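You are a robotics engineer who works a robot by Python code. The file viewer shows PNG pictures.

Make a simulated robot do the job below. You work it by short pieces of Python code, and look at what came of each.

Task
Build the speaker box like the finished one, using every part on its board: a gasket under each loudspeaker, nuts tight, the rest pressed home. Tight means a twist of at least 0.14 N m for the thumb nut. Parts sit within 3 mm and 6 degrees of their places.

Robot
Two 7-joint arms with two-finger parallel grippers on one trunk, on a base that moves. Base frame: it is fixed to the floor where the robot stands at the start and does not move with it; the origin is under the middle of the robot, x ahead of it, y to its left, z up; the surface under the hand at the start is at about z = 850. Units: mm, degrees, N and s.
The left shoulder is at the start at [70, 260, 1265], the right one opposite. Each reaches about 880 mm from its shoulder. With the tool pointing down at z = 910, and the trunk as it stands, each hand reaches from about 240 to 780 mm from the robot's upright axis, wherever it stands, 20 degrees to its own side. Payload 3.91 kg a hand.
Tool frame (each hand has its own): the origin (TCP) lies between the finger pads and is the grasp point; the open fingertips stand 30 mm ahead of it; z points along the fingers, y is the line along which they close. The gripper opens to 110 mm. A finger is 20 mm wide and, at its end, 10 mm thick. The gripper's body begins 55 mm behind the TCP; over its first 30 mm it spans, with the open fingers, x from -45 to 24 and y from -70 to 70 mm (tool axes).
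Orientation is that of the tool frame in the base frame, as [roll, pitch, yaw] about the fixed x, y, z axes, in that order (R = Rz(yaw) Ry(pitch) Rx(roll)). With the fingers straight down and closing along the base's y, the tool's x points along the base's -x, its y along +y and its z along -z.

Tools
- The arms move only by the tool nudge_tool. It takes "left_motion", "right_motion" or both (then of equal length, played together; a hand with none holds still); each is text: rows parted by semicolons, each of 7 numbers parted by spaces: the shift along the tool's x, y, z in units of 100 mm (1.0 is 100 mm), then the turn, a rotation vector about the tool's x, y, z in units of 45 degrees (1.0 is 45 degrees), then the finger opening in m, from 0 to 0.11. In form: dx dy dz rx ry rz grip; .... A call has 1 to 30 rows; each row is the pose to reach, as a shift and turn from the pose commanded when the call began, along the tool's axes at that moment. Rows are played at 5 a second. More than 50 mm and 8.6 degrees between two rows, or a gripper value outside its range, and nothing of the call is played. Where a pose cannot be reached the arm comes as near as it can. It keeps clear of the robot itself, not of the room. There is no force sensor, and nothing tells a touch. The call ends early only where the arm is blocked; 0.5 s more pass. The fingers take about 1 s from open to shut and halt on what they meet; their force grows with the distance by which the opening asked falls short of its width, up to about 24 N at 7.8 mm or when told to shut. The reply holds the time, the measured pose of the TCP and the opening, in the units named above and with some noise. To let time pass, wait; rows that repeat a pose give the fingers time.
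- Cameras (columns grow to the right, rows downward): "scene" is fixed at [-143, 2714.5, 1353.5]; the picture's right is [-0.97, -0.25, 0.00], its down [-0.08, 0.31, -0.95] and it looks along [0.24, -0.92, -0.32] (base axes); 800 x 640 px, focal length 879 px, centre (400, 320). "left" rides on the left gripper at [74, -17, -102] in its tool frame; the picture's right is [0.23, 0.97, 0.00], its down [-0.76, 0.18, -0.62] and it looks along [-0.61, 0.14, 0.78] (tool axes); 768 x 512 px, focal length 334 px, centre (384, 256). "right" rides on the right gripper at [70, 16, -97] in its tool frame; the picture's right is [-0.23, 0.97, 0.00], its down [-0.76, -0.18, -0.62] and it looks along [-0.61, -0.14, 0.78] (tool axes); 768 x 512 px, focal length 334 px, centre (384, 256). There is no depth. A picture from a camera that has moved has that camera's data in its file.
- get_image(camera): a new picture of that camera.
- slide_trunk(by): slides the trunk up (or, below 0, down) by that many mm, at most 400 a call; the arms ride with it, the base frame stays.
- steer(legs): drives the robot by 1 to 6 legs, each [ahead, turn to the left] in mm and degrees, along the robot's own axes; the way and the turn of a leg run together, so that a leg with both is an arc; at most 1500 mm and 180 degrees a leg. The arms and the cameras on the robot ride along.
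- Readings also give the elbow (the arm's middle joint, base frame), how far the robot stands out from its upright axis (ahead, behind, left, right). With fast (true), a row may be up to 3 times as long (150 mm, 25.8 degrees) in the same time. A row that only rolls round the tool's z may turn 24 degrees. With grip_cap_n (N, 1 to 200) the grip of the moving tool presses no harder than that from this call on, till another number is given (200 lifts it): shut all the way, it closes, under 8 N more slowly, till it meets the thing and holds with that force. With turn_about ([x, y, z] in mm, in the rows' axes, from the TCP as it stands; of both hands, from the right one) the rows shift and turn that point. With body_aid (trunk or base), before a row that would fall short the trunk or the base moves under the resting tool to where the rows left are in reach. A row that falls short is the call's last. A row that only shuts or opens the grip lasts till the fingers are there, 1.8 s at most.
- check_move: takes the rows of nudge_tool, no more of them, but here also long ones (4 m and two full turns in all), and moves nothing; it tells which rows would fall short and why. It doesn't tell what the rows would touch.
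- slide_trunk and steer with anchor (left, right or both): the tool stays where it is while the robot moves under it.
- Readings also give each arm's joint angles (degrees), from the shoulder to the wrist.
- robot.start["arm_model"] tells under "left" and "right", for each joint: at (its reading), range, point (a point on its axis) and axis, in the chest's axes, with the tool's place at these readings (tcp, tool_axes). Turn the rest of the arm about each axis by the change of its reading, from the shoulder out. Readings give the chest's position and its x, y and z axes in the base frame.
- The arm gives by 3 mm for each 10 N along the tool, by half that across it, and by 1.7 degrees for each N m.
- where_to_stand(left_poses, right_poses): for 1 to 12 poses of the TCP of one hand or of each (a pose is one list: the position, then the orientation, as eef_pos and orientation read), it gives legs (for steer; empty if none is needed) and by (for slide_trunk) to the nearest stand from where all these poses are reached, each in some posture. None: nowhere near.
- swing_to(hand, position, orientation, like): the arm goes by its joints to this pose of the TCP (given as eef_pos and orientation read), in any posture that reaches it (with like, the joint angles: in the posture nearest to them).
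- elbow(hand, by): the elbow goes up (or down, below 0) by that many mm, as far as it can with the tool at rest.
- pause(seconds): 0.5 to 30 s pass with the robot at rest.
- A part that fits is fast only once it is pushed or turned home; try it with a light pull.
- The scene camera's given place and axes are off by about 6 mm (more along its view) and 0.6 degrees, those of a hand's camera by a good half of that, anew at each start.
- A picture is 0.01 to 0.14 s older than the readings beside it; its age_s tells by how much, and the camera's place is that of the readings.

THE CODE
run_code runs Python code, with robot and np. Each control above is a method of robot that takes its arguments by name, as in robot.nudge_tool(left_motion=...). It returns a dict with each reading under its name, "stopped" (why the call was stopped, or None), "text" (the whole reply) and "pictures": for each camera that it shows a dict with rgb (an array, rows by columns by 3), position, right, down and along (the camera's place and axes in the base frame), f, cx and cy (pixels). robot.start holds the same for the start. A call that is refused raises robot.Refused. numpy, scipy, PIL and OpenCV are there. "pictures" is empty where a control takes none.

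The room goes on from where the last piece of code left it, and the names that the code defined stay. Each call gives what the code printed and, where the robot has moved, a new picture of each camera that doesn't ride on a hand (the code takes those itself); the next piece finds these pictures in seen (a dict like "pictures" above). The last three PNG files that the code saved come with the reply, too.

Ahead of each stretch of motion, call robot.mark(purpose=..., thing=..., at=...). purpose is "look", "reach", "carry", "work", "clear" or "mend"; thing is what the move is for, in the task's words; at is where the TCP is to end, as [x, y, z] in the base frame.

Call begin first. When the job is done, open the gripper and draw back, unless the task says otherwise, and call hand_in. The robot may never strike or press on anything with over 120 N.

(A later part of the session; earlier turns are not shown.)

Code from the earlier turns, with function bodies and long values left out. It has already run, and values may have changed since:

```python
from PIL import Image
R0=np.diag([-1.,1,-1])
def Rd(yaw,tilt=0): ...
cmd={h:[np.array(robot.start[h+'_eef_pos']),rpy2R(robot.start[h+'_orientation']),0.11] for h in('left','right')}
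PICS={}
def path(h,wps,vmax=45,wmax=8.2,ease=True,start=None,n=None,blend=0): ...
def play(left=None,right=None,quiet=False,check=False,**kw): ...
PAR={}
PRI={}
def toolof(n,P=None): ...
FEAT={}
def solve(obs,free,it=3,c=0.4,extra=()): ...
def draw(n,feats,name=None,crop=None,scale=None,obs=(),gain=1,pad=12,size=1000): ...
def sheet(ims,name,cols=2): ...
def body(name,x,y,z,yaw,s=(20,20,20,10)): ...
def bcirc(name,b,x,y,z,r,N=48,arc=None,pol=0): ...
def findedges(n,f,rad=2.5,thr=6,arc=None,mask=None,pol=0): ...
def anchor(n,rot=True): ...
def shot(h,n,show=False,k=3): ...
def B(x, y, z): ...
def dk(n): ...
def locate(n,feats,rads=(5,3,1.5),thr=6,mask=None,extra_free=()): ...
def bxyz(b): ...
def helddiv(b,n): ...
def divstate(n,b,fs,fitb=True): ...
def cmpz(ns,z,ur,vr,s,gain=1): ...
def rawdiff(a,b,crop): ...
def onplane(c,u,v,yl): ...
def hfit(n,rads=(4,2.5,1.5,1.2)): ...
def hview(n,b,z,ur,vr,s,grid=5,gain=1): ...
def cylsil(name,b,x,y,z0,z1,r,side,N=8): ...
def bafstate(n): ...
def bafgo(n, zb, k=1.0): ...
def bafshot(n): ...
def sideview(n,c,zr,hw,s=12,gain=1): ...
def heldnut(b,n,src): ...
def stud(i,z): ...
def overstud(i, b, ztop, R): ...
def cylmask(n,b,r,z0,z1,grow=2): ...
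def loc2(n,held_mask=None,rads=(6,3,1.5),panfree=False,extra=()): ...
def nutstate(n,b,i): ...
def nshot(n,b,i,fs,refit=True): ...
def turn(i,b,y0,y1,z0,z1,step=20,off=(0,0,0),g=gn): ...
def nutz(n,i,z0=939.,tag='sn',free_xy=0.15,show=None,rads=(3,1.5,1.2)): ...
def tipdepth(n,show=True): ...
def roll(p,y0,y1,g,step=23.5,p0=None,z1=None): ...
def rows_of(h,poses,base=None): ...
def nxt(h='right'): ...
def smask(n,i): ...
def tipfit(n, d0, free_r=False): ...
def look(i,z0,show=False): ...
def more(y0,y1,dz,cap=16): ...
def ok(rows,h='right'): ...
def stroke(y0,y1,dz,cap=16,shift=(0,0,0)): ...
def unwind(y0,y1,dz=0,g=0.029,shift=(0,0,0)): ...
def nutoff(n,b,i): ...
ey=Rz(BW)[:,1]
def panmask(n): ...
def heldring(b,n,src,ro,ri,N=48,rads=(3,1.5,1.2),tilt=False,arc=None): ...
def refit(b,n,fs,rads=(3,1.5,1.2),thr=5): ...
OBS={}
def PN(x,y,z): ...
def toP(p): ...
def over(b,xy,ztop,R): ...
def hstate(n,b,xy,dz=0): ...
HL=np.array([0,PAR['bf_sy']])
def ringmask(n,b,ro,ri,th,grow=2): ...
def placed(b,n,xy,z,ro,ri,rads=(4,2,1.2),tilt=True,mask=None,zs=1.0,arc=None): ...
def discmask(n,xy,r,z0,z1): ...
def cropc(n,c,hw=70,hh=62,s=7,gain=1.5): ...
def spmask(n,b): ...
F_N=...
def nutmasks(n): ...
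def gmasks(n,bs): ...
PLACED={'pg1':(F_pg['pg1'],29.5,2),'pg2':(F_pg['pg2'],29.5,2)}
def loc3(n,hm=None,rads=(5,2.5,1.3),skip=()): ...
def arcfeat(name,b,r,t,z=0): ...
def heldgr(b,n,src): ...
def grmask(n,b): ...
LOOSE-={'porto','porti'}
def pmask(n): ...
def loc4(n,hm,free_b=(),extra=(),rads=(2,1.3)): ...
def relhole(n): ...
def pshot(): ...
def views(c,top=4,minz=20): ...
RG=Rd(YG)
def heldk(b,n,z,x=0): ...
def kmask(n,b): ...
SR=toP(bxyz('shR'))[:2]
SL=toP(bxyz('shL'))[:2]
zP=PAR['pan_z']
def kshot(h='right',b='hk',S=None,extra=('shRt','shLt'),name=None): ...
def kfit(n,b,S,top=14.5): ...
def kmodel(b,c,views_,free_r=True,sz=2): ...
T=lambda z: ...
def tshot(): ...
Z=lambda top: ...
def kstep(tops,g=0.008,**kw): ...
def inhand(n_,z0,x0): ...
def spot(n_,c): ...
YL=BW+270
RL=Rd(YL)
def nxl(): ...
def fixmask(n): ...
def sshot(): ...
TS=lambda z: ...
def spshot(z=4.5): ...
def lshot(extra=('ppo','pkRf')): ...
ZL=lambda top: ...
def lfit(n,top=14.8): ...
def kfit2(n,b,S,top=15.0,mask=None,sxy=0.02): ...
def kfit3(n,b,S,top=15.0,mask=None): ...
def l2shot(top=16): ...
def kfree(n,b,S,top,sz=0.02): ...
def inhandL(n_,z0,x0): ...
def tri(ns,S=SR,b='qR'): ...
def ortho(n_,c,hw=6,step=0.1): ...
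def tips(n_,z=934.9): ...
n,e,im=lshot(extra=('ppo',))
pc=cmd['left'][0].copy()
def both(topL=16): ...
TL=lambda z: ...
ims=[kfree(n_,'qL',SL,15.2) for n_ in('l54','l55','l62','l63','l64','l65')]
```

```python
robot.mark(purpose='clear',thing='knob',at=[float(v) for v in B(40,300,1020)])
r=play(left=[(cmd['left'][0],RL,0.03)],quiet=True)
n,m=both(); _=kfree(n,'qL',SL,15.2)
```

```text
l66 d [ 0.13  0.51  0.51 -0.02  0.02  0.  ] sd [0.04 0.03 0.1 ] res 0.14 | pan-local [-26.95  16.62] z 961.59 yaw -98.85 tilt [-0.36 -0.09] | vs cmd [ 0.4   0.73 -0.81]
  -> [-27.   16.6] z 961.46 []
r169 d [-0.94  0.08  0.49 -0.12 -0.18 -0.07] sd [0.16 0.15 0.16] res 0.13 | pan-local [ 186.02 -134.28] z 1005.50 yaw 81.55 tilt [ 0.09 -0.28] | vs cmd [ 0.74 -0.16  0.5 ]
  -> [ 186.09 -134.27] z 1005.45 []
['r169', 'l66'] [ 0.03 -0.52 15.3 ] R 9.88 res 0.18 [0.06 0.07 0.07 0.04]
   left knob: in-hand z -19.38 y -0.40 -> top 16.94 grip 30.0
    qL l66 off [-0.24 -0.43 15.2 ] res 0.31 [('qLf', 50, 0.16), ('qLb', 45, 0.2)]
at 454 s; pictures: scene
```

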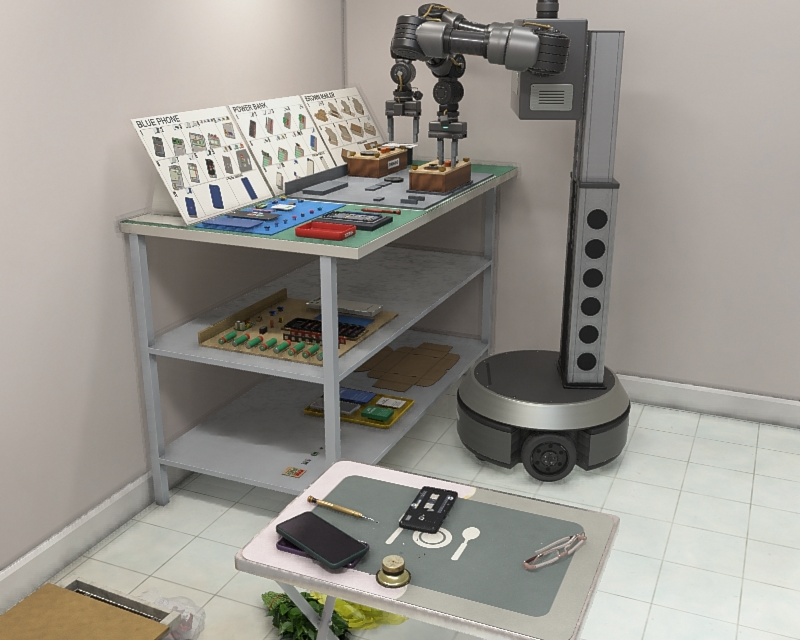

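```python
g=bxyz('grL'); l0=cmd['left'][0].copy(); lp=B(40,300,1020)
ll=path('left',[(l0+[0,0,34],RL,0.032),(np.r_[l0[:2]*0.7+lp[:2]*0.3,1012],RL,0.045),(lp,RL,0.075)],vmax=38,blend=0.6)
rr=path('right',[(np.r_[g[:2]+ey[:2]*-10,950],RG,0.076),(np.r_[g[:2],g[2]+44],RG,0.076)],vmax=30,blend=0.6,n=len(ll))
print(len(ll),len(rr)); ok(ll,'left'); ok(rr)
robot.mark(purpose='reach',thing='grille',at=[float(g[0]),float(g[1]),float(g[2]+25.6)])
r=play(left=ll,right=rr,grip_cap_n=200)
n=nxt(); shot('right',n); obs=locate(n,['grLo','grLb'],rads=(4,2,1.3))
p,R=toolof(n); print((R@R0).T@(bxyz('grL')-p))
Image.fromarray(PICS[n]['rgb']).resize((1536,1024),Image.BICUBIC).save('a.png'); draw(n,['grLo','grLb'],'b.png',size=700,pad=14,obs=obs)
```

```text
11 11
left t 456.6 pos [ 528.1  304.5 1019.5] err [ 1.  -0.9 -0.5] rot err [ 0.21  0.07 -0.55] yaw -99.0 grip 78.0 q [106.5, 28.2, -113.8, 111.0, -70.5, 8.0, 60.3]
right t 456.6 pos [615.  -52.3 908.8] err [-0.5  1.4 -0.8] rot err [-0.18  0.13  0.05] yaw 81.6 grip 75.4 q [93.6, 19.2, -117.8, 99.5, -63.4, -0.8, 99.6]
r170 d [-0.5  -1.09  0.39 -0.01  0.    0.  ] sd [0.09 0.11 0.15 0.09 0.09 0.09] res 0.12 | box-local [180.09 -42.62 909.84] yaw 90.07 tilt [-0.1  -0.19] | vs cmd [-0.1  -0.38  0.19]
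[  0.54890781  -0.09941583 -44.19050168]
at 457 s; pictures: scene, a.png, b.png
```

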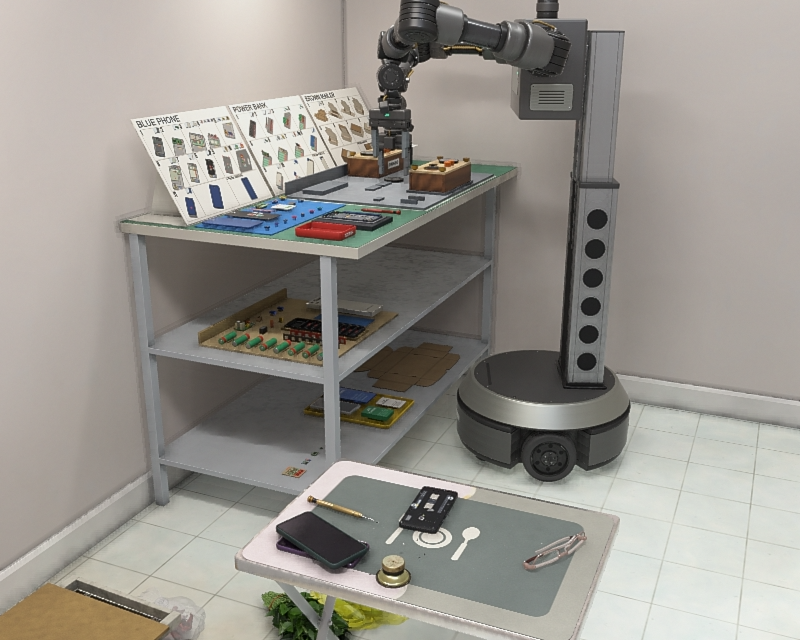

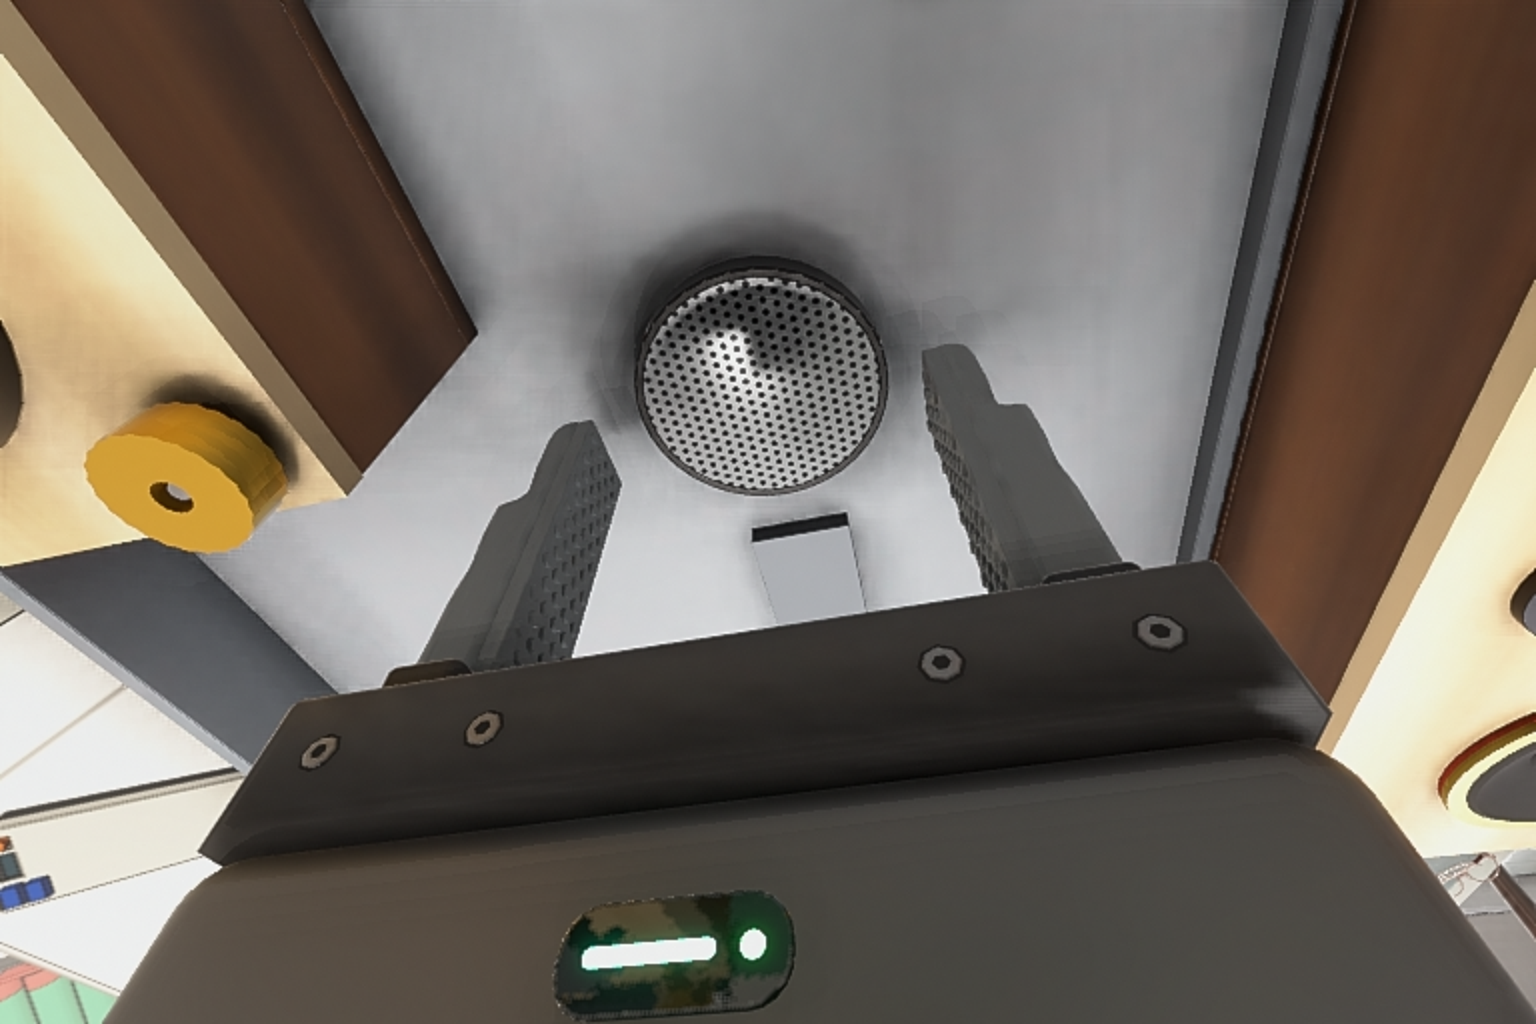

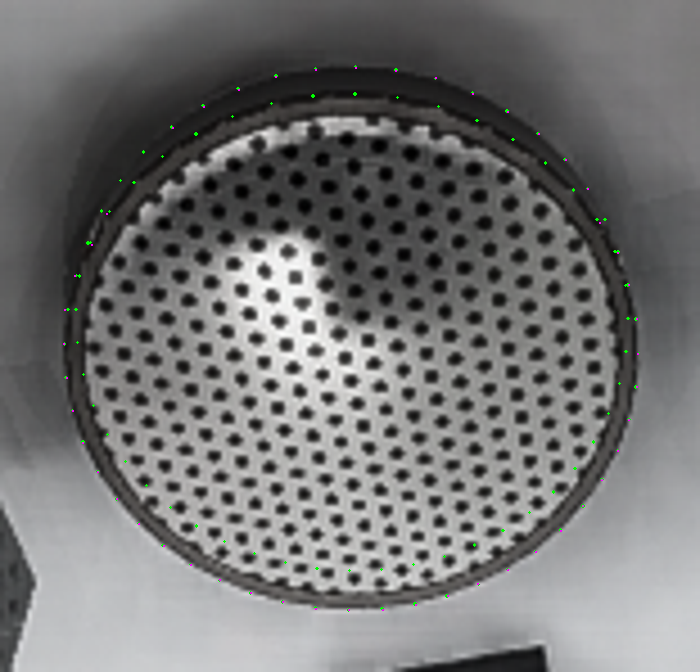

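```python
nG=n
sav=PLACED.pop('ps1')
def spk(n_,hmask):
    for k_ in dk(n_): PAR[k_]=0.0
    loc4(n_,hmask|discmask(n_,HL,30,zP,zP+5),extra=['ppo'])
    placed('qs',n_,HL,zP+3.95,'s_ro','s_ri',rads=(3,2,1.2),arc='far',zs=0.02,tilt=False)
for n_ in ['l41','l42','l43','l44','l45']: spk(n_,fixmask(n_))
for n_ in ['l49','l58']: spk(n_,kmask(n_,'hl')|fixmask(n_))
for n_ in ['l52','l66']: spk(n_,discmask(n_,SL,11,zP,zP+20)|fixmask(n_))
```

```text
l41 d [-1.3   1.12  0.63  0.01  0.02  0.01] sd [0.06 0.05 0.08] res 0.13 | pan-local [ 0.11 67.43] z 965.27 yaw -98.18 tilt [-0.45 -0.61] | vs cmd [-0.57 -0.55 -0.23]
  -> [ 0.   67.42] z 965.26 []
   qs res 0.13 n=81 off [-0.08 -0.19  3.94] sd [0.03 0.03 0.02] tilt [0, 0]
l42 d [-0.84  0.75  0.88 -0.04  0.05  0.08] sd [0.06 0.05 0.08] res 0.16 | pan-local [-0.37 68.24] z 959.78 yaw -98.14 tilt [-0.08 -0.35] | vs cmd [-0.93  0.32  6.58]
  -> [-0.43 68.24] z 959.78 []
   qs res 0.16 n=72 off [-0.14 -0.03  3.94] sd [0.04 0.03 0.02] tilt [0, 0]
l43 d [-1.06  0.26 -0.02  0.01  0.04  0.09] sd [0.06 0.05 0.08] res 0.13 | pan-local [ 0.07 67.26] z 958.77 yaw -98.38 tilt [-0.39 -0.61] | vs cmd [-0.64 -0.71  1.17]
  -> [ 0.02 67.25] z 958.75 []
   qs res 0.15 n=104 off [-0.04 -0.17  3.94] sd [0.03 0.03 0.02] tilt [0, 0]
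l44 d [-0.35  0.27  0.85 -0.   -0.03  0.04] sd [0.05 0.05 0.07] res 0.12 | pan-local [ 0.22 67.88] z 957.07 yaw -98.39 tilt [-0.47 -0.6 ] | vs cmd [-0.39 -0.13  0.27]
  -> [ 0.2  67.88] z 957.07 []
   qs res 0.13 n=91 off [ 0.12 -0.16  3.95] sd [0.03 0.03 0.02] tilt [0, 0]
l45 d [-0.54  0.55  0.54 -0.05 -0.03  0.04] sd [0.06 0.05 0.08] res 0.15 | pan-local [ 0.31 67.38] z 960.56 yaw -98.34 tilt [-0.46 -0.57] | vs cmd [-0.38 -0.63 -0.04]
  -> [ 0.22 67.38] z 960.56 []
   qs res 0.13 n=91 off [ 0.34 -0.12  3.95] sd [0.03 0.03 0.02] tilt [0, 0]
l49 d [-0.13  1.    0.91  0.01 -0.08 -0.04] sd [0.11 0.24 0.22] res 0.11 | pan-local [-28.26  18.06] z 992.95 yaw -98.87 tilt [0.02 0.09] | vs cmd [-0.75  1.18  0.87]
  -> [-28.34  18.  ] z 992.78 []
   qs res 0.24 n=89 off [ 0.17 -0.08  3.94] sd [0.03 0.03 0.02] tilt [0, 0]
l58 d [-0.2   0.72 -0.71  0.    0.01 -0.05] sd [0.12 0.25 0.26] res 0.11 | pan-local [-28.01  15.72] z 999.04 yaw -98.87 tilt [-0.11  0.06] | vs cmd [-0.91 -1.04  0.5 ]
  -> [-28.21  15.57] z 998.63 []
   qs res 0.23 n=95 off [ 0.16 -0.04  3.94] sd [0.03 0.03 0.02] tilt [0, 0]
l52 d [-0.79  1.23  0.11  0.03  0.02 -0.06] sd [0.08 0.12 0.18] res 0.12 | pan-local [-27.28  16.5 ] z 965.76 yaw -98.90 tilt [-0.12  0.1 ] | vs cmd [-0.06 -0.38  0.22]
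  -> [-27.36  16.46] z 965.57 []
   qs res 0.17 n=92 off [0.21 0.04 3.94] sd [0.02 0.02 0.02] tilt [0, 0]
l66 d [-0.04  0.72  0.43  0.01 -0.05 -0.05] sd [0.08 0.1  0.18] res 0.12 | pan-local [-27.14  16.8 ] z 961.51 yaw -98.90 tilt [-0.29 -0.06] | vs cmd [ 0.24  0.93 -0.89]
  -> [-27.26  16.77] z 961.26 []
   qs res 0.14 n=97 off [0.2  0.1  3.95] sd [0.02 0.02 0.02] tilt [0, 0]
at 457 s; pictures: none, as the robot has not moved
```

```python
anchor(nG,rot=False); g=bxyz('grL'); pg=np.r_[g[:2],g[2]+25.6]
l0=cmd['left'][0].copy(); hs=PN(HL[0],HL[1],966.0); RLp=Rd(YL+0.4)
ll=path('left',[(np.r_[l0[:2]*0.15+hs[:2]*0.85,1000],RLp,0.05),(hs+[0,0,14],RLp,0.049),(hs,RLp,0.049)],vmax=38,blend=0.6)
rr=path('right',[(pg+[0,0,7],RG,0.075),(pg,RG,0.073)],vmax=8,n=5)+[(pg,RG,0.073)]+[(pg,RG,0.062),(pg,RG,0.052)]
print(len(ll),len(rr),[np.round(np.r_[toP(x[0])[:2],x[0][2]]) for x in ll]); ok(ll,'left')
robot.mark(purpose='mend',thing='loudspeaker',at=[float(v) for v in PN(HL[0],HL[1],960)])
r=play(left=ll,right=rr)
n=nxl(); shot('left',n); spk(n,fixmask(n)|discmask(n,SL,10.5,zP,zP+16)); nb=n
draw(n,['qso','qsi'],'a.png',size=700,pad=14)
nG=nxt(); shot('right',nG); obs=locate(nG,['grLo','grLb'],rads=(3,2,1.3)); fsG=heldgr('hg',nG,'grL'); refit('hg',nG,fsG); draw(nG,fsG,'b.png',size=700,pad=14,obs=OBS[nG])
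```

```text
anchor right [-0.1  -0.38  0.19] [-0.19  0.1   0.07]
9 8 [array([  36.,  284., 1018.]), array([  30.,  250., 1015.]), array([  25.,  217., 1012.]), array([  19.,  184., 1008.]), array([  14.,  151., 1005.]), array([   8.,  117., 1001.]), array([  3.,  87., 990.]), array([  0.,  70., 977.]), array([ -0.,  68., 966.])]
left t 458.8 pos [454.1  80.5 966.8] err [ 0.  -1.1  0.8] rot err [-0.07  0.21 -0.35] yaw -98.4 grip 49.3 q [98.2, -2.8, -108.3, 115.0, -69.6, -0.1, 96.1]
right t 458.8 pos [616.8 -54.3 892.3] err [ 1.3 -0.6  1.1] rot err [-0.38  0.16  0.15] yaw 81.7 grip 63.0 q [92.7, 18.5, -119.8, 97.9, -61.2, -1.2, 98.7]
l67 d [-0.36  0.32 -0.34  0.09  0.22 -0.06] sd [0.07 0.06 0.09] res 0.20 | pan-local [ 0.24 67.84] z 966.80 yaw -98.47 tilt [-0.44  0.01] | vs cmd [ 0.22 -0.14  0.8 ]
  -> [ 0.19 67.83] z 966.81 []
   qs res 0.13 n=83 off [ 0.29 -0.14  3.95] sd [0.03 0.03 0.02] tilt [0, 0]
r171 d [-1.82  0.35 -0.02  0.    0.03  0.  ] sd [0.08 0.1  0.16 0.09 0.09 0.09] res 0.11 | box-local [180.17 -42.89 892.07] yaw 90.09 tilt [-0.18 -0.27] | vs cmd [-0.07 -0.65  0.83]
prior [  0.79  -0.04 -26.42]
   res 0.08 n=43 hg_x 0.77(0.13), hg_y -0.07(0.09), hg_z -26.42(0.29), hg_rx -0.19(0.31), hg_ry -0.29(0.37)
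at 459 s; pictures: scene, a.png, b.png
```

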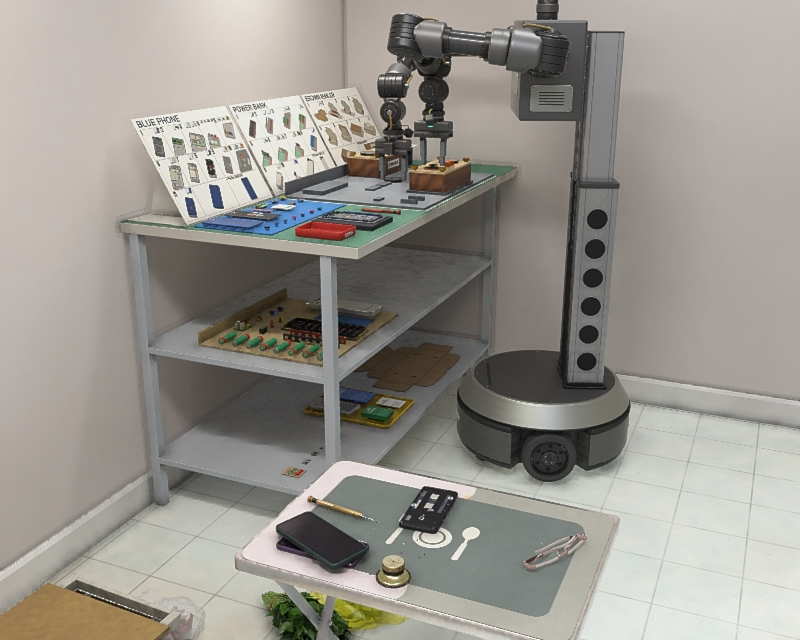

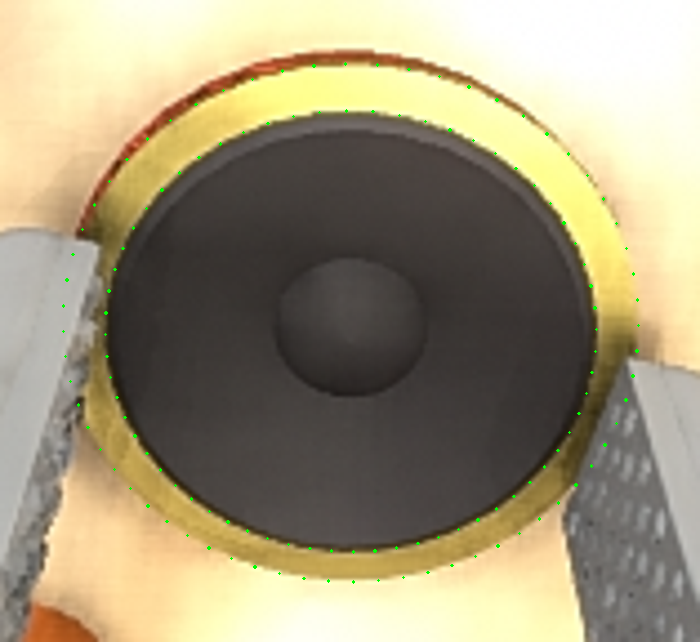

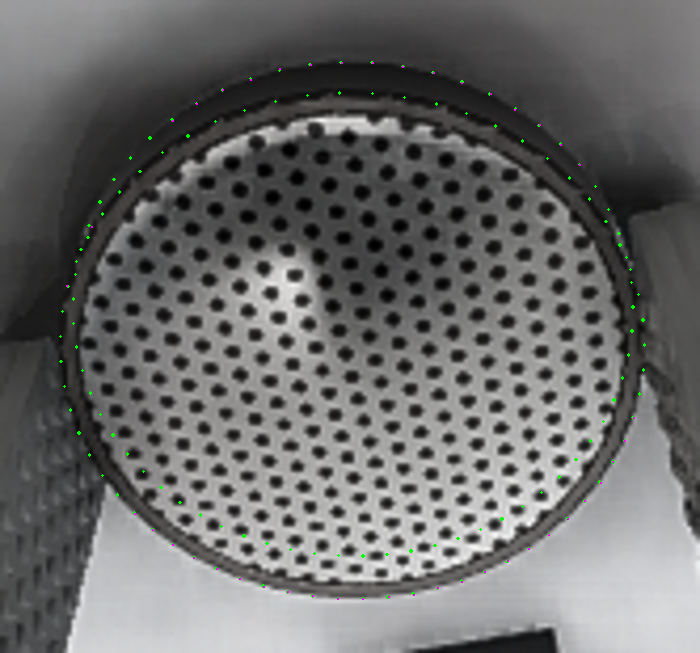

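```python
robot.mark(purpose='work',thing='loudspeaker',at=[float(v) for v in PN(HL[0],HL[1],960)])
pc=cmd['left'][0].copy(); TS=lambda z: np.r_[pc[:2],z]
r=play(left=[(TS(z),RLp,0.049) for z in (962,958,954,951.2)])
n=nxl(); shot('left',n); spk(n,fixmask(n)|discmask(n,SL,10.5,zP,zP+16)); i1=draw(n,['qso','qsi'],size=700,pad=14)
r=play(left=[(TS(z),RLp,0.049) for z in (957,963,967)])
n=nxl(); shot('left',n); spk(n,fixmask(n)|discmask(n,SL,10.5,zP,zP+16)); i2=draw(n,['qso','qsi'],size=700,pad=14); sheet([i1,i2],'a.png')
```

```text
left t 459.8 pos [453.   80.4 959. ] err [-1.1 -1.2  7.8] rot err [ 0.    0.   -0.35] yaw -98.4 grip 48.5 q [97.2, -2.9, -108.9, 114.5, -69.5, -1.3, 95.7]
l68 d [0.21 1.38 0.2  0.03 0.06 0.08] sd [0.06 0.05 0.08] res 0.18 | pan-local [-0.33 67.99] z 959.74 yaw -98.34 tilt [-0.06 -0.03] | vs cmd [-0.32  0.1   8.54]
  -> [-0.37 67.98] z 959.73 []
   qs res 0.18 n=70 off [ 0.37 -0.04  3.94] sd [0.04 0.03 0.02] tilt [0, 0]
left t 460.8 pos [454.4  81.4 966.4] err [ 0.3 -0.2 -0.6] rot err [-0.07  0.21 -0.35] yaw -98.4 grip 48.9 q [97.9, -2.7, -108.1, 115.1, -69.9, -0.3, 96.1]
l69 d [ 0.08  0.07 -0.09  0.05  0.13 -0.05] sd [0.07 0.06 0.09] res 0.18 | pan-local [ 0.18 68.22] z 966.26 yaw -98.48 tilt [-0.36 -0.05] | vs cmd [ 0.22  0.25 -0.74]
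  -> [ 0.15 68.2 ] z 966.24 []
   qs res 0.13 n=79 off [ 0.32 -0.09  3.94] sd [0.03 0.03 0.02] tilt [0, 0]
at 461 s; pictures: scene, a.png
```

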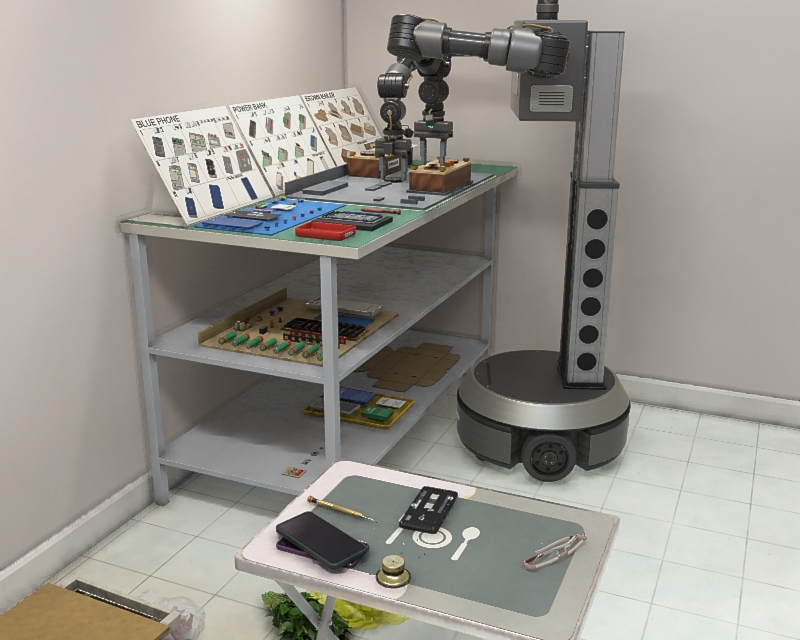

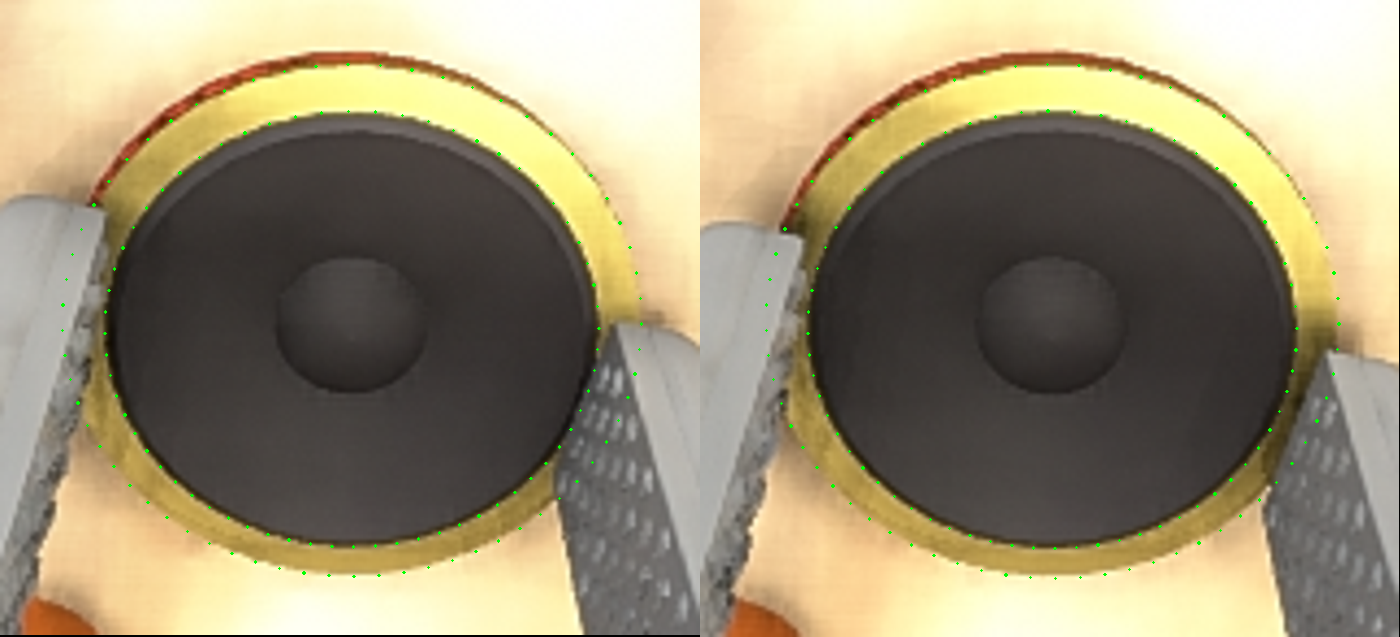

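```python
for f in('grLo','grLb'): LOOSE.remove(f)
PLACED['ps1']=sav; anchor(nG,rot=False)
l0=cmd['left'][0].copy(); lp=B(40,300,1020)
ll=path('left',[(np.r_[l0[:2],995],RLp,0.052),(np.r_[l0[:2]*0.6+lp[:2]*0.4,1014],RLp,0.06),(lp,RLp,0.075)],vmax=38,blend=0.6)
p0=cmd['right'][0].copy(); GT=HL+[0.15,-0.1]; ph=over('hg',GT,943,RG)
rr=path('right',[(np.r_[p0[:2],935],RG,0.052),(np.r_[p0[:2]*0.9+ph[:2]*0.1,992],RG,0.052),(np.r_[p0[:2]*0.03+ph[:2]*0.97,994],RG,0.052),(ph,RG,0.052)],vmax=30,blend=0.5)
for i,x in enumerate(rr):
    a=toP(x[0]); b=toP(ll[min(i,len(ll)-1)][0]); print(i,np.round(np.r_[a[:2],x[0][2]]),'left',np.round(b[:2]),'gap x %.0f y %.0f'%(abs(a[0]-b[0])-140,b[1]-a[1]-90))
ok(rr); ok(ll,'left')
robot.mark(purpose='carry',thing='grille',at=[float(v) for v in over('hg',HL,zP+8,RG)])
r=play(left=ll,right=rr)
def knm(n): return discmask(n,SR,10.5,zP,zP+16.5)|discmask(n,SL,10.5,zP,zP+16.5)
def gshot():
    n=nxt(); shot('right',n); loc4(n,grmask(n,'hg')|knm(n),extra=['ppo']); refit('hg',n,fsG,rads=(2,1.3)); e=hstate(n,'hg',GT,-8)
    return n,e,draw(n,fsG+['ps1i'],obs=OBS[n],size=750,pad=14,gain=1.3)
n,e,im=gshot(); im.save('b.png'); Image.fromarray(PICS[n]['rgb']).resize((1536,1024),Image.BICUBIC).save('a.png')
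```

```text
anchor right [-0.07 -0.65  0.83] [-0.27  0.18  0.09]
0 [180. -42. 907.] left [ 0. 69.] gap x 40 y 21
1 [179. -41. 936.] left [ 4. 92.] gap x 35 y 43
2 [171. -37. 964.] left [ 10. 126.] gap x 21 y 72
3 [160. -30. 988.] left [ 15. 160.] gap x 5 y 100
4 [137. -16. 992.] left [ 21. 194.] gap x -24 y 120
5 [112.  -1. 993.] left [ 27. 229.] gap x -55 y 140
6 [ 86.  15. 993.] left [ 32. 264.] gap x -86 y 159
7 [ 61.  30. 993.] left [ 36. 288.] gap x -115 y 168
8 [ 36.  45. 994.] left [ 38. 300.] gap x -137 y 165
9 [ 12.  60. 992.] left [ 38. 300.] gap x -113 y 150
10 [  2.  66. 979.] left [ 38. 300.] gap x -104 y 144
11 [  0.  67. 969.] left [ 38. 300.] gap x -102 y 143
CHECK right hand would fall short: row 7, 8, 9, 10, 11, 12 (row 7: the arm would meet the other arm; short by 5.0 mm and 0.0 degrees; the last pose is in reach with the trunk moved by -350.0 mm; with body_aid the robot looks for a place from which the rows are in reach)
Traceback (most recent call last):
  File "code266", line 9, in <module>
    ok(rr); ok(ll,'left')
    ~~^^^^
  File "code105", line 3, in ok
    if 'every row' not in t: print('CHECK',t); raise RuntimeError('reach')
                                               ^^^^^^^^^^^^^^^^^^^^^^^^^^^
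RuntimeError: reach
at 461 s; pictures: scene
```

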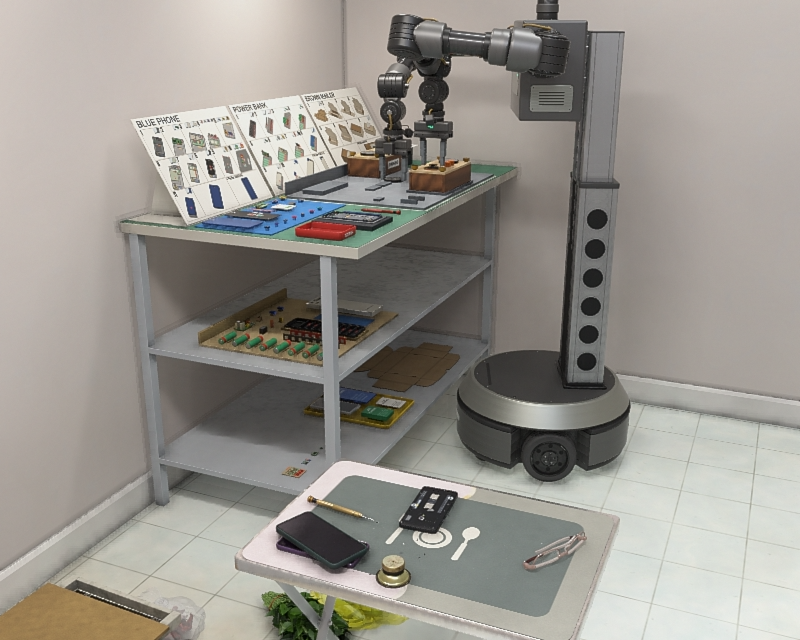

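```python
t=play(left=ll,right=rr,check=True)['text']
assert 'short' not in t
robot.mark(purpose='carry',thing='grille',at=[float(v) for v in over('hg',HL,zP+8,RG)])
r=play(left=ll,right=rr)
def knm(n): return discmask(n,SR,10.5,zP,zP+16.5)|discmask(n,SL,10.5,zP,zP+16.5)
def gshot():
    n=nxt(); shot('right',n); loc4(n,grmask(n,'hg')|knm(n),extra=['ppo']); refit('hg',n,fsG,rads=(2,1.3)); e=hstate(n,'hg',GT,-8)
    return n,e,draw(n,fsG+['ps1i'],obs=OBS[n],size=750,pad=14,gain=1.3)
n,e,im=gshot(); im.save('b.png'); Image.fromarray(PICS[n]['rgb']).resize((1536,1024),Image.BICUBIC).save('a.png')
```

```text
check: every row is in reach
left t 464.3 pos [ 528.   305.2 1018.1] err [ 0.9 -0.2 -1.9] rot err [ 0.07  0.49 -0.35] yaw -98.4 grip 75.2 q [106.4, 28.3, -113.4, 110.8, -70.7, 8.4, 60.5]
right t 464.3 pos [454.9  81.7 969. ] err [ 0.9  0.9 -0.4] rot err [-0.38  0.16  0.15] yaw 81.7 grip 63.0 q [98.5, -3.9, -107.9, 113.8, -69.8, 0.7, 136.8]
r172 d [ 0.77  2.31 -2.79  0.13 -0.07 -0.05] sd [0.1  0.18 0.1 ] res 0.17 | pan-local [ 1.88 70.5 ] z 966.06 yaw 81.66 tilt [-0.06 -0.2 ] | vs cmd [ 2.3   3.12 -3.35]
  -> [ 1.87 70.4 ] z 966.10 []
   res 0.08 n=49 hg_x 0.84(0.10), hg_y -0.26(0.08), hg_z -26.22(0.25), hg_rx 0.27(0.27), hg_ry 0.33(0.35)
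   hg off [1.92 3.25] top above panel 14.74 tilt [0.37 0.46]
at 464 s; pictures: scene, b.png, a.png
```

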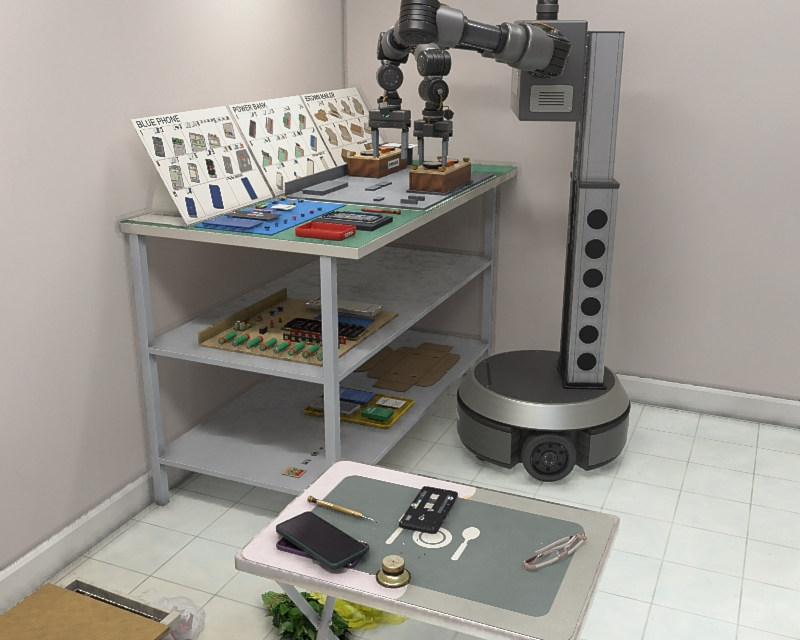

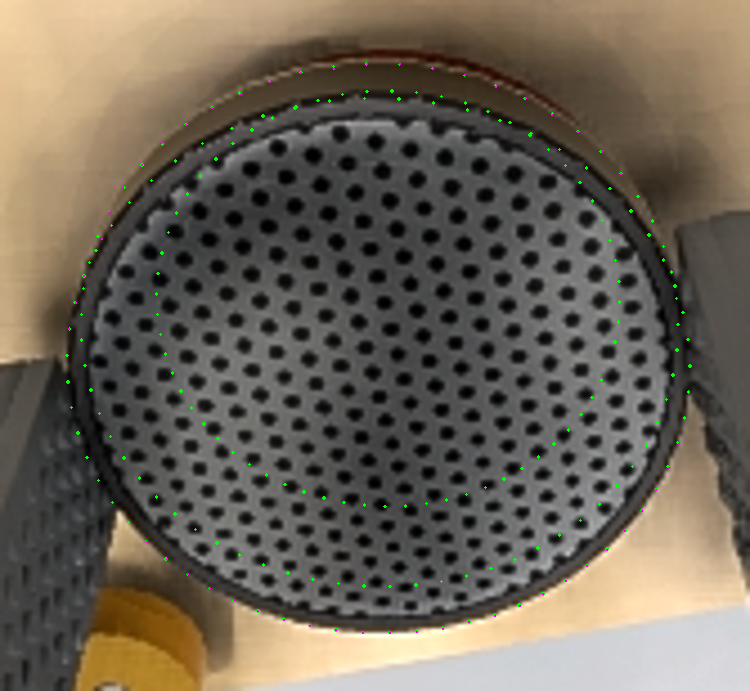

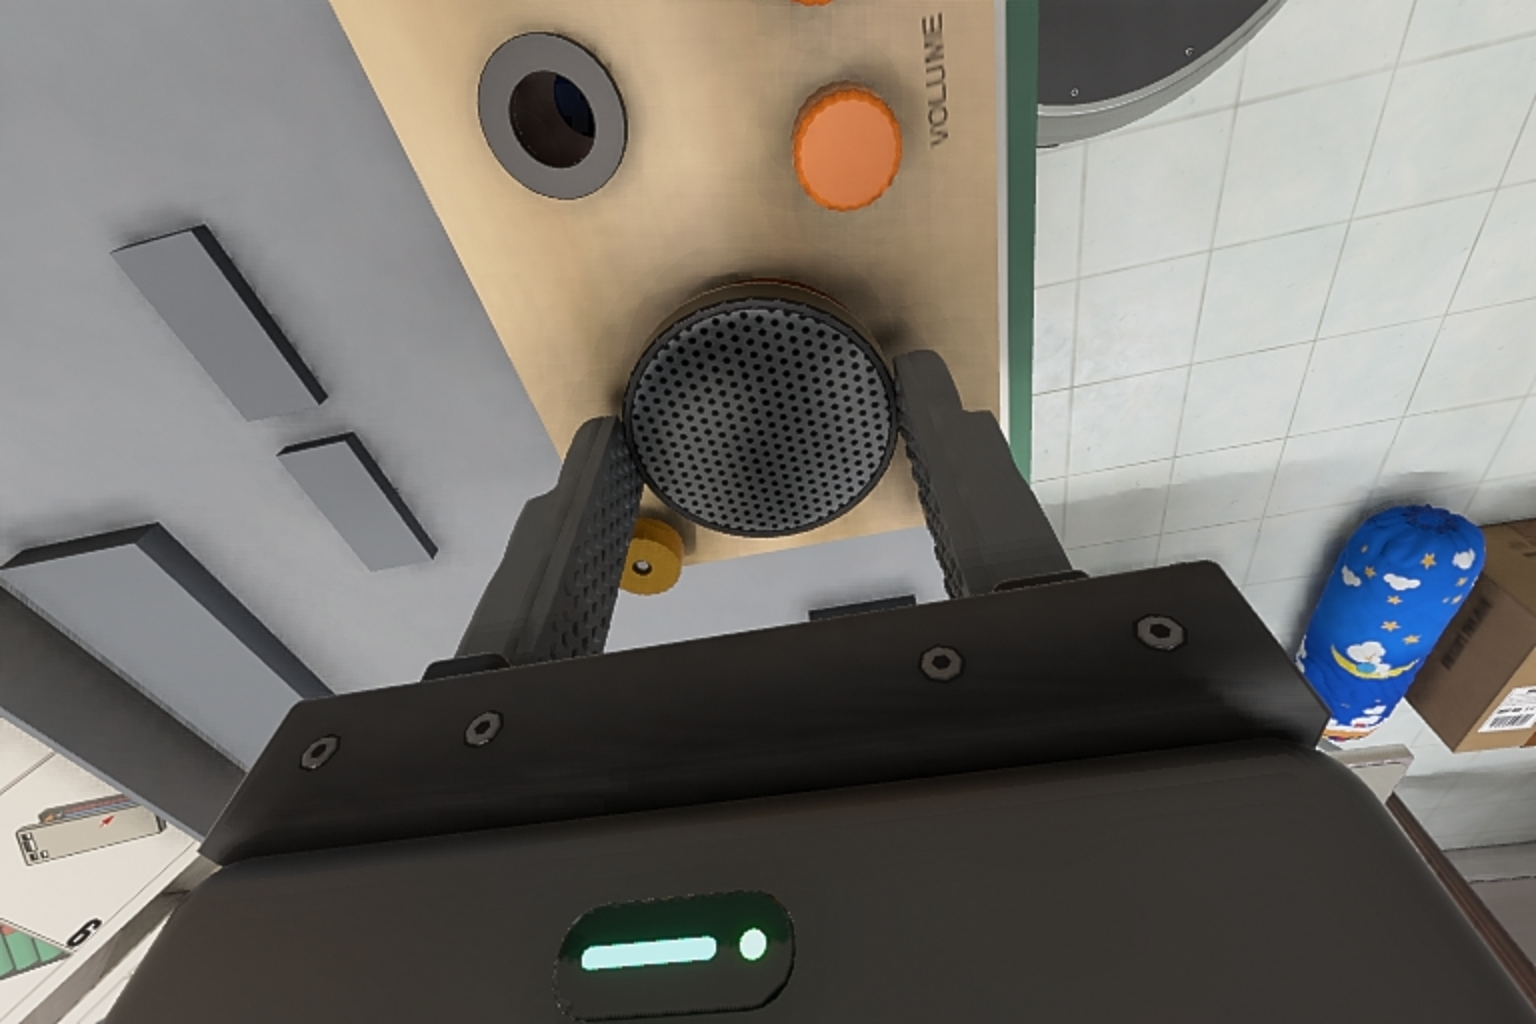

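```python
print([(o['f'],len(o['r']),round(float(np.median(o['r'])),2)) for o in (loc3(n,grmask(n,'hg')|knm(n)))])
draw(n,[o['f'] for o in OBS[n]]+['ppo'],'a.png',obs=OBS[n],crop=(150,0,540,320),scale=3.6,gain=1.2)
print(PAR['port_ri'],toP(bxyz('pp')))
```

```text
r172 d [ 0.79  2.33 -2.81  0.13 -0.07 -0.06] sd [0.1  0.18 0.1 ] res 0.16 | pan-local [ 1.9  70.52] z 966.05 yaw 81.65 tilt [-0.06 -0.2 ] | vs cmd [ 2.31  3.14 -3.37]
[('pane0', 13, 0.07), ('pane1', 19, 0.06), ('pane2', 11, 0.18), ('N0o', 11, -0.35)]
7.874671583136889 [26.07793894  0.28616958  2.70023783]
at 464 s; pictures: a.png
```

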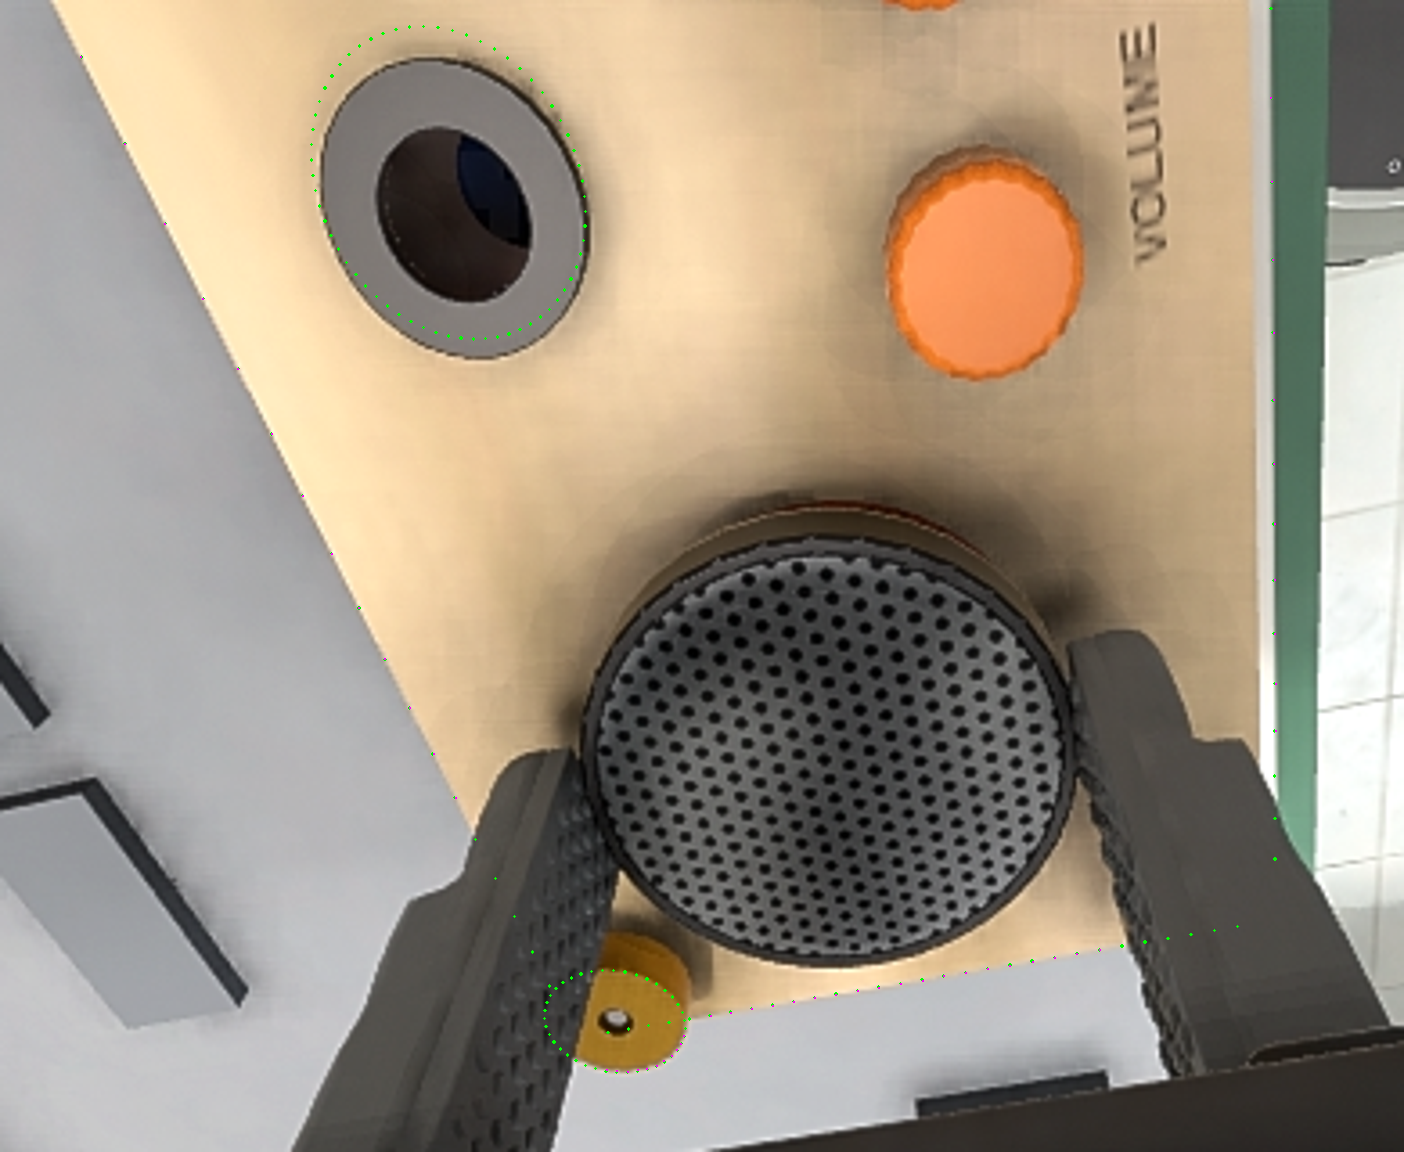

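```python
bcirc('ppi','pp',0,0,0,'port_ri',48); bcirc('ppa','pp',0,0,0,'port_r',64,'far')
body('pkL',*PN(SL[0]-0.3,SL[1]-0.4,zP+15.2),0); bcirc('pkLf','pkL',0,0,-0.5,'k_r',64,'far'); bcirc('pkLb','pkL',0,0,'-k_h','k_r',64,'near')
def loc5(n):
    for k_ in dk(n): PAR[k_]=0.0
    m=grmask(n,'hg'); nm=nutmasks(n); near=[f for f in('pane0','pane1','pane2','pane3') if toP(FEAT[f]['fn'](PAR,n)[0].mean(0))[0]<-40]
    far=[f for f in('pane0','pane1','pane2','pane3') if f not in near]
    for rad in(5,2.5,1.3,1.2):
        L=[(f,m|nm) for f in far+(near if rad<2 else [])]+[(f,m) for f in ['ppi','ppa','pkLf','pkLb']+list(F_N)]
        obs=[o for o in(findedges(n,f,rad,6,mask=mm) for f,mm in L) if o]; sd=solve(obs,dk(n),it=3,c=max(0.35,rad/4))
    OBS[n]=obs; p,R=toolof(n)
    print(n,'d',np.round([PAR[k] for k in dk(n)],2),'res %.2f'%np.median(np.abs(np.concatenate([o['r'] for o in obs]))),np.round(toP(p)[:2],2),'z %.2f'%p[2],'vs cmd',np.round(p-PICS[n]['cmd'][0],2),[(o['f'],len(o['r']),round(float(np.median(o['r'])),2)) for o in obs])
    return obs
obs=loc5(n); draw(n,[o['f'] for o in obs],'a.png',obs=obs,crop=(150,0,540,320),scale=3.2,gain=1.2)
refit('hg',n,fsG,rads=(2,1.3)); e=hstate(n,'hg',GT,-8)
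def gshot():
    n=nxt(); shot('right',n); loc5(n); refit('hg',n,fsG,rads=(2,1.3)); e=hstate(n,'hg',GT,-8)
    return n,e,draw(n,fsG,obs=OBS[n],size=750,pad=14,gain=1.3)
```

```text
r172 d [-0.84 -0.13 -0.58  0.37 -0.02  0.14] res 0.28 [ 0.65 67.84] z 968.27 vs cmd [ 0.68  0.68 -1.14] [('pane0', 13, -0.22), ('pane1', 20, -0.28), ('pane2', 11, -0.48), ('ppi', 46, 0.53), ('ppa', 39, 0.15), ('pkLf', 40, 0.02), ('pkLb', 24, -0.36), ('N0o', 11, -0.48)]
   res 0.08 n=49 hg_x 0.83(0.10), hg_y -0.26(0.08), hg_z -26.22(0.25), hg_rx 0.27(0.27), hg_ry 0.33(0.35)
   hg off [0.65 0.81] top above panel 16.92 tilt [0.42 0.25]
at 464 s; pictures: a.png
```

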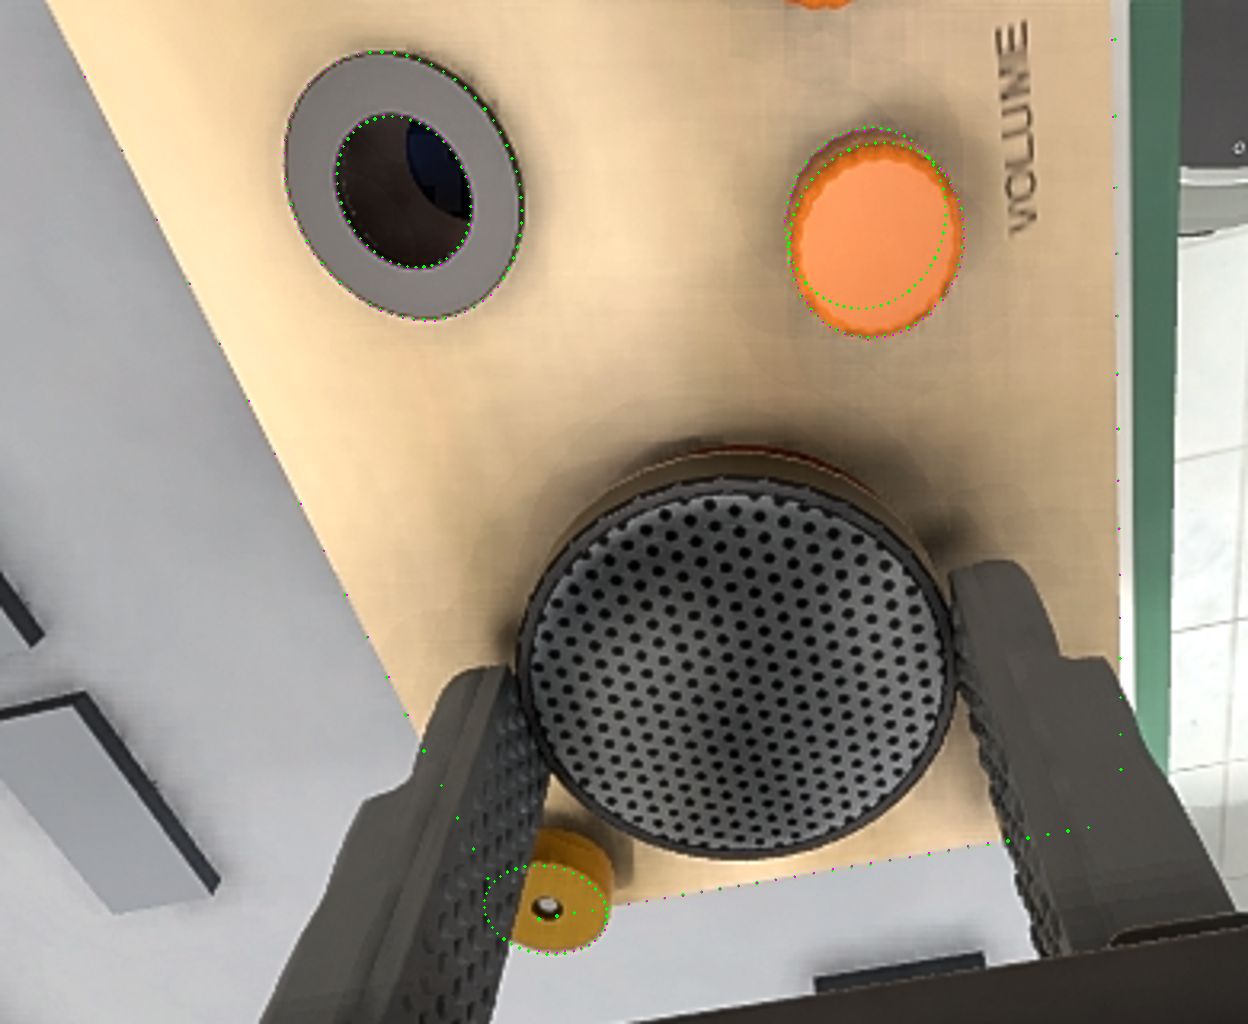

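```python
obs=OBS[n]
for k_,s_ in(('pp_x',0.3),('pp_y',0.3),('pkL_x',0.3),('pkL_y',0.3)): PRI[k_]=(PAR[k_],s_)
PRI['port_ri']=(8.0,0.3)
sd=solve(obs,dk(n)+['pp_x','pp_y','pkL_x','pkL_y','port_ri'],it=4,c=0.35)
print(np.round([PAR[k] for k in dk(n)],2),np.round([sd[k] for k in dk(n)],2),np.round(toP(bxyz('pp')),2),np.round(toP(bxyz('pkL')),2),PAR['port_ri'])
obs=loc5(n); e=hstate(n,'hg',GT,-8)
```

```text
[ 0.  0.  0. -0. -0. -0.] [0.6  0.6  0.6  0.09 0.09 0.09] [26.08  0.29  2.7 ] [-27.5   15.54  15.2 ] 8.0
r172 d [-0.86 -0.12 -0.6   0.36 -0.04  0.14] res 0.21 [ 0.64 67.86] z 968.25 vs cmd [ 0.67  0.69 -1.16] [('pane0', 13, -0.25), ('pane1', 20, -0.28), ('pane2', 11, -0.48), ('ppi', 48, 0.22), ('ppa', 39, 0.1), ('pkLf', 40, 0.03), ('pkLb', 23, -0.4), ('N0o', 11, -0.48)]
   hg off [0.64 0.82] top above panel 16.90 tilt [0.41 0.25]
at 464 s; pictures: none, as the robot has not moved
```

```python
sd=solve(obs,dk(n)+['pp_x','pp_y','pkL_x','pkL_y','port_ri'],it=6,c=0.35)
print(np.round([PAR[k] for k in dk(n)],2),np.round([sd[k] for k in dk(n)],2),np.round(toP(bxyz('pp')),2),np.round(toP(bxyz('pkL')),2),PAR['port_ri'])
obs=loc5(n); e=hstate(n,'hg',GT,-8)
```

```text
[-0.77  0.23 -0.37  0.16  0.   -0.03] [0.1  0.15 0.1  0.07 0.08 0.05] [26.12  0.44  2.7 ] [-27.71  16.03  15.2 ] 8.117879302409722
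r172 d [-0.77  0.22 -0.36  0.17 -0.   -0.03] res 0.13 [ 0.67 68.21] z 968.50 vs cmd [ 0.75  1.04 -0.92] [('pane0', 13, -0.02), ('pane1', 20, -0.03), ('pane2', 11, -0.06), ('ppi', 48, -0.02), ('ppa', 39, 0.16), ('pkLf', 40, 0.02), ('pkLb', 26, -0.03), ('N0o', 11, -0.28)]
   hg off [0.67 1.05] top above panel 17.14 tilt [0.45 0.45]
at 464 s; pictures: none, as the robot has not moved
```

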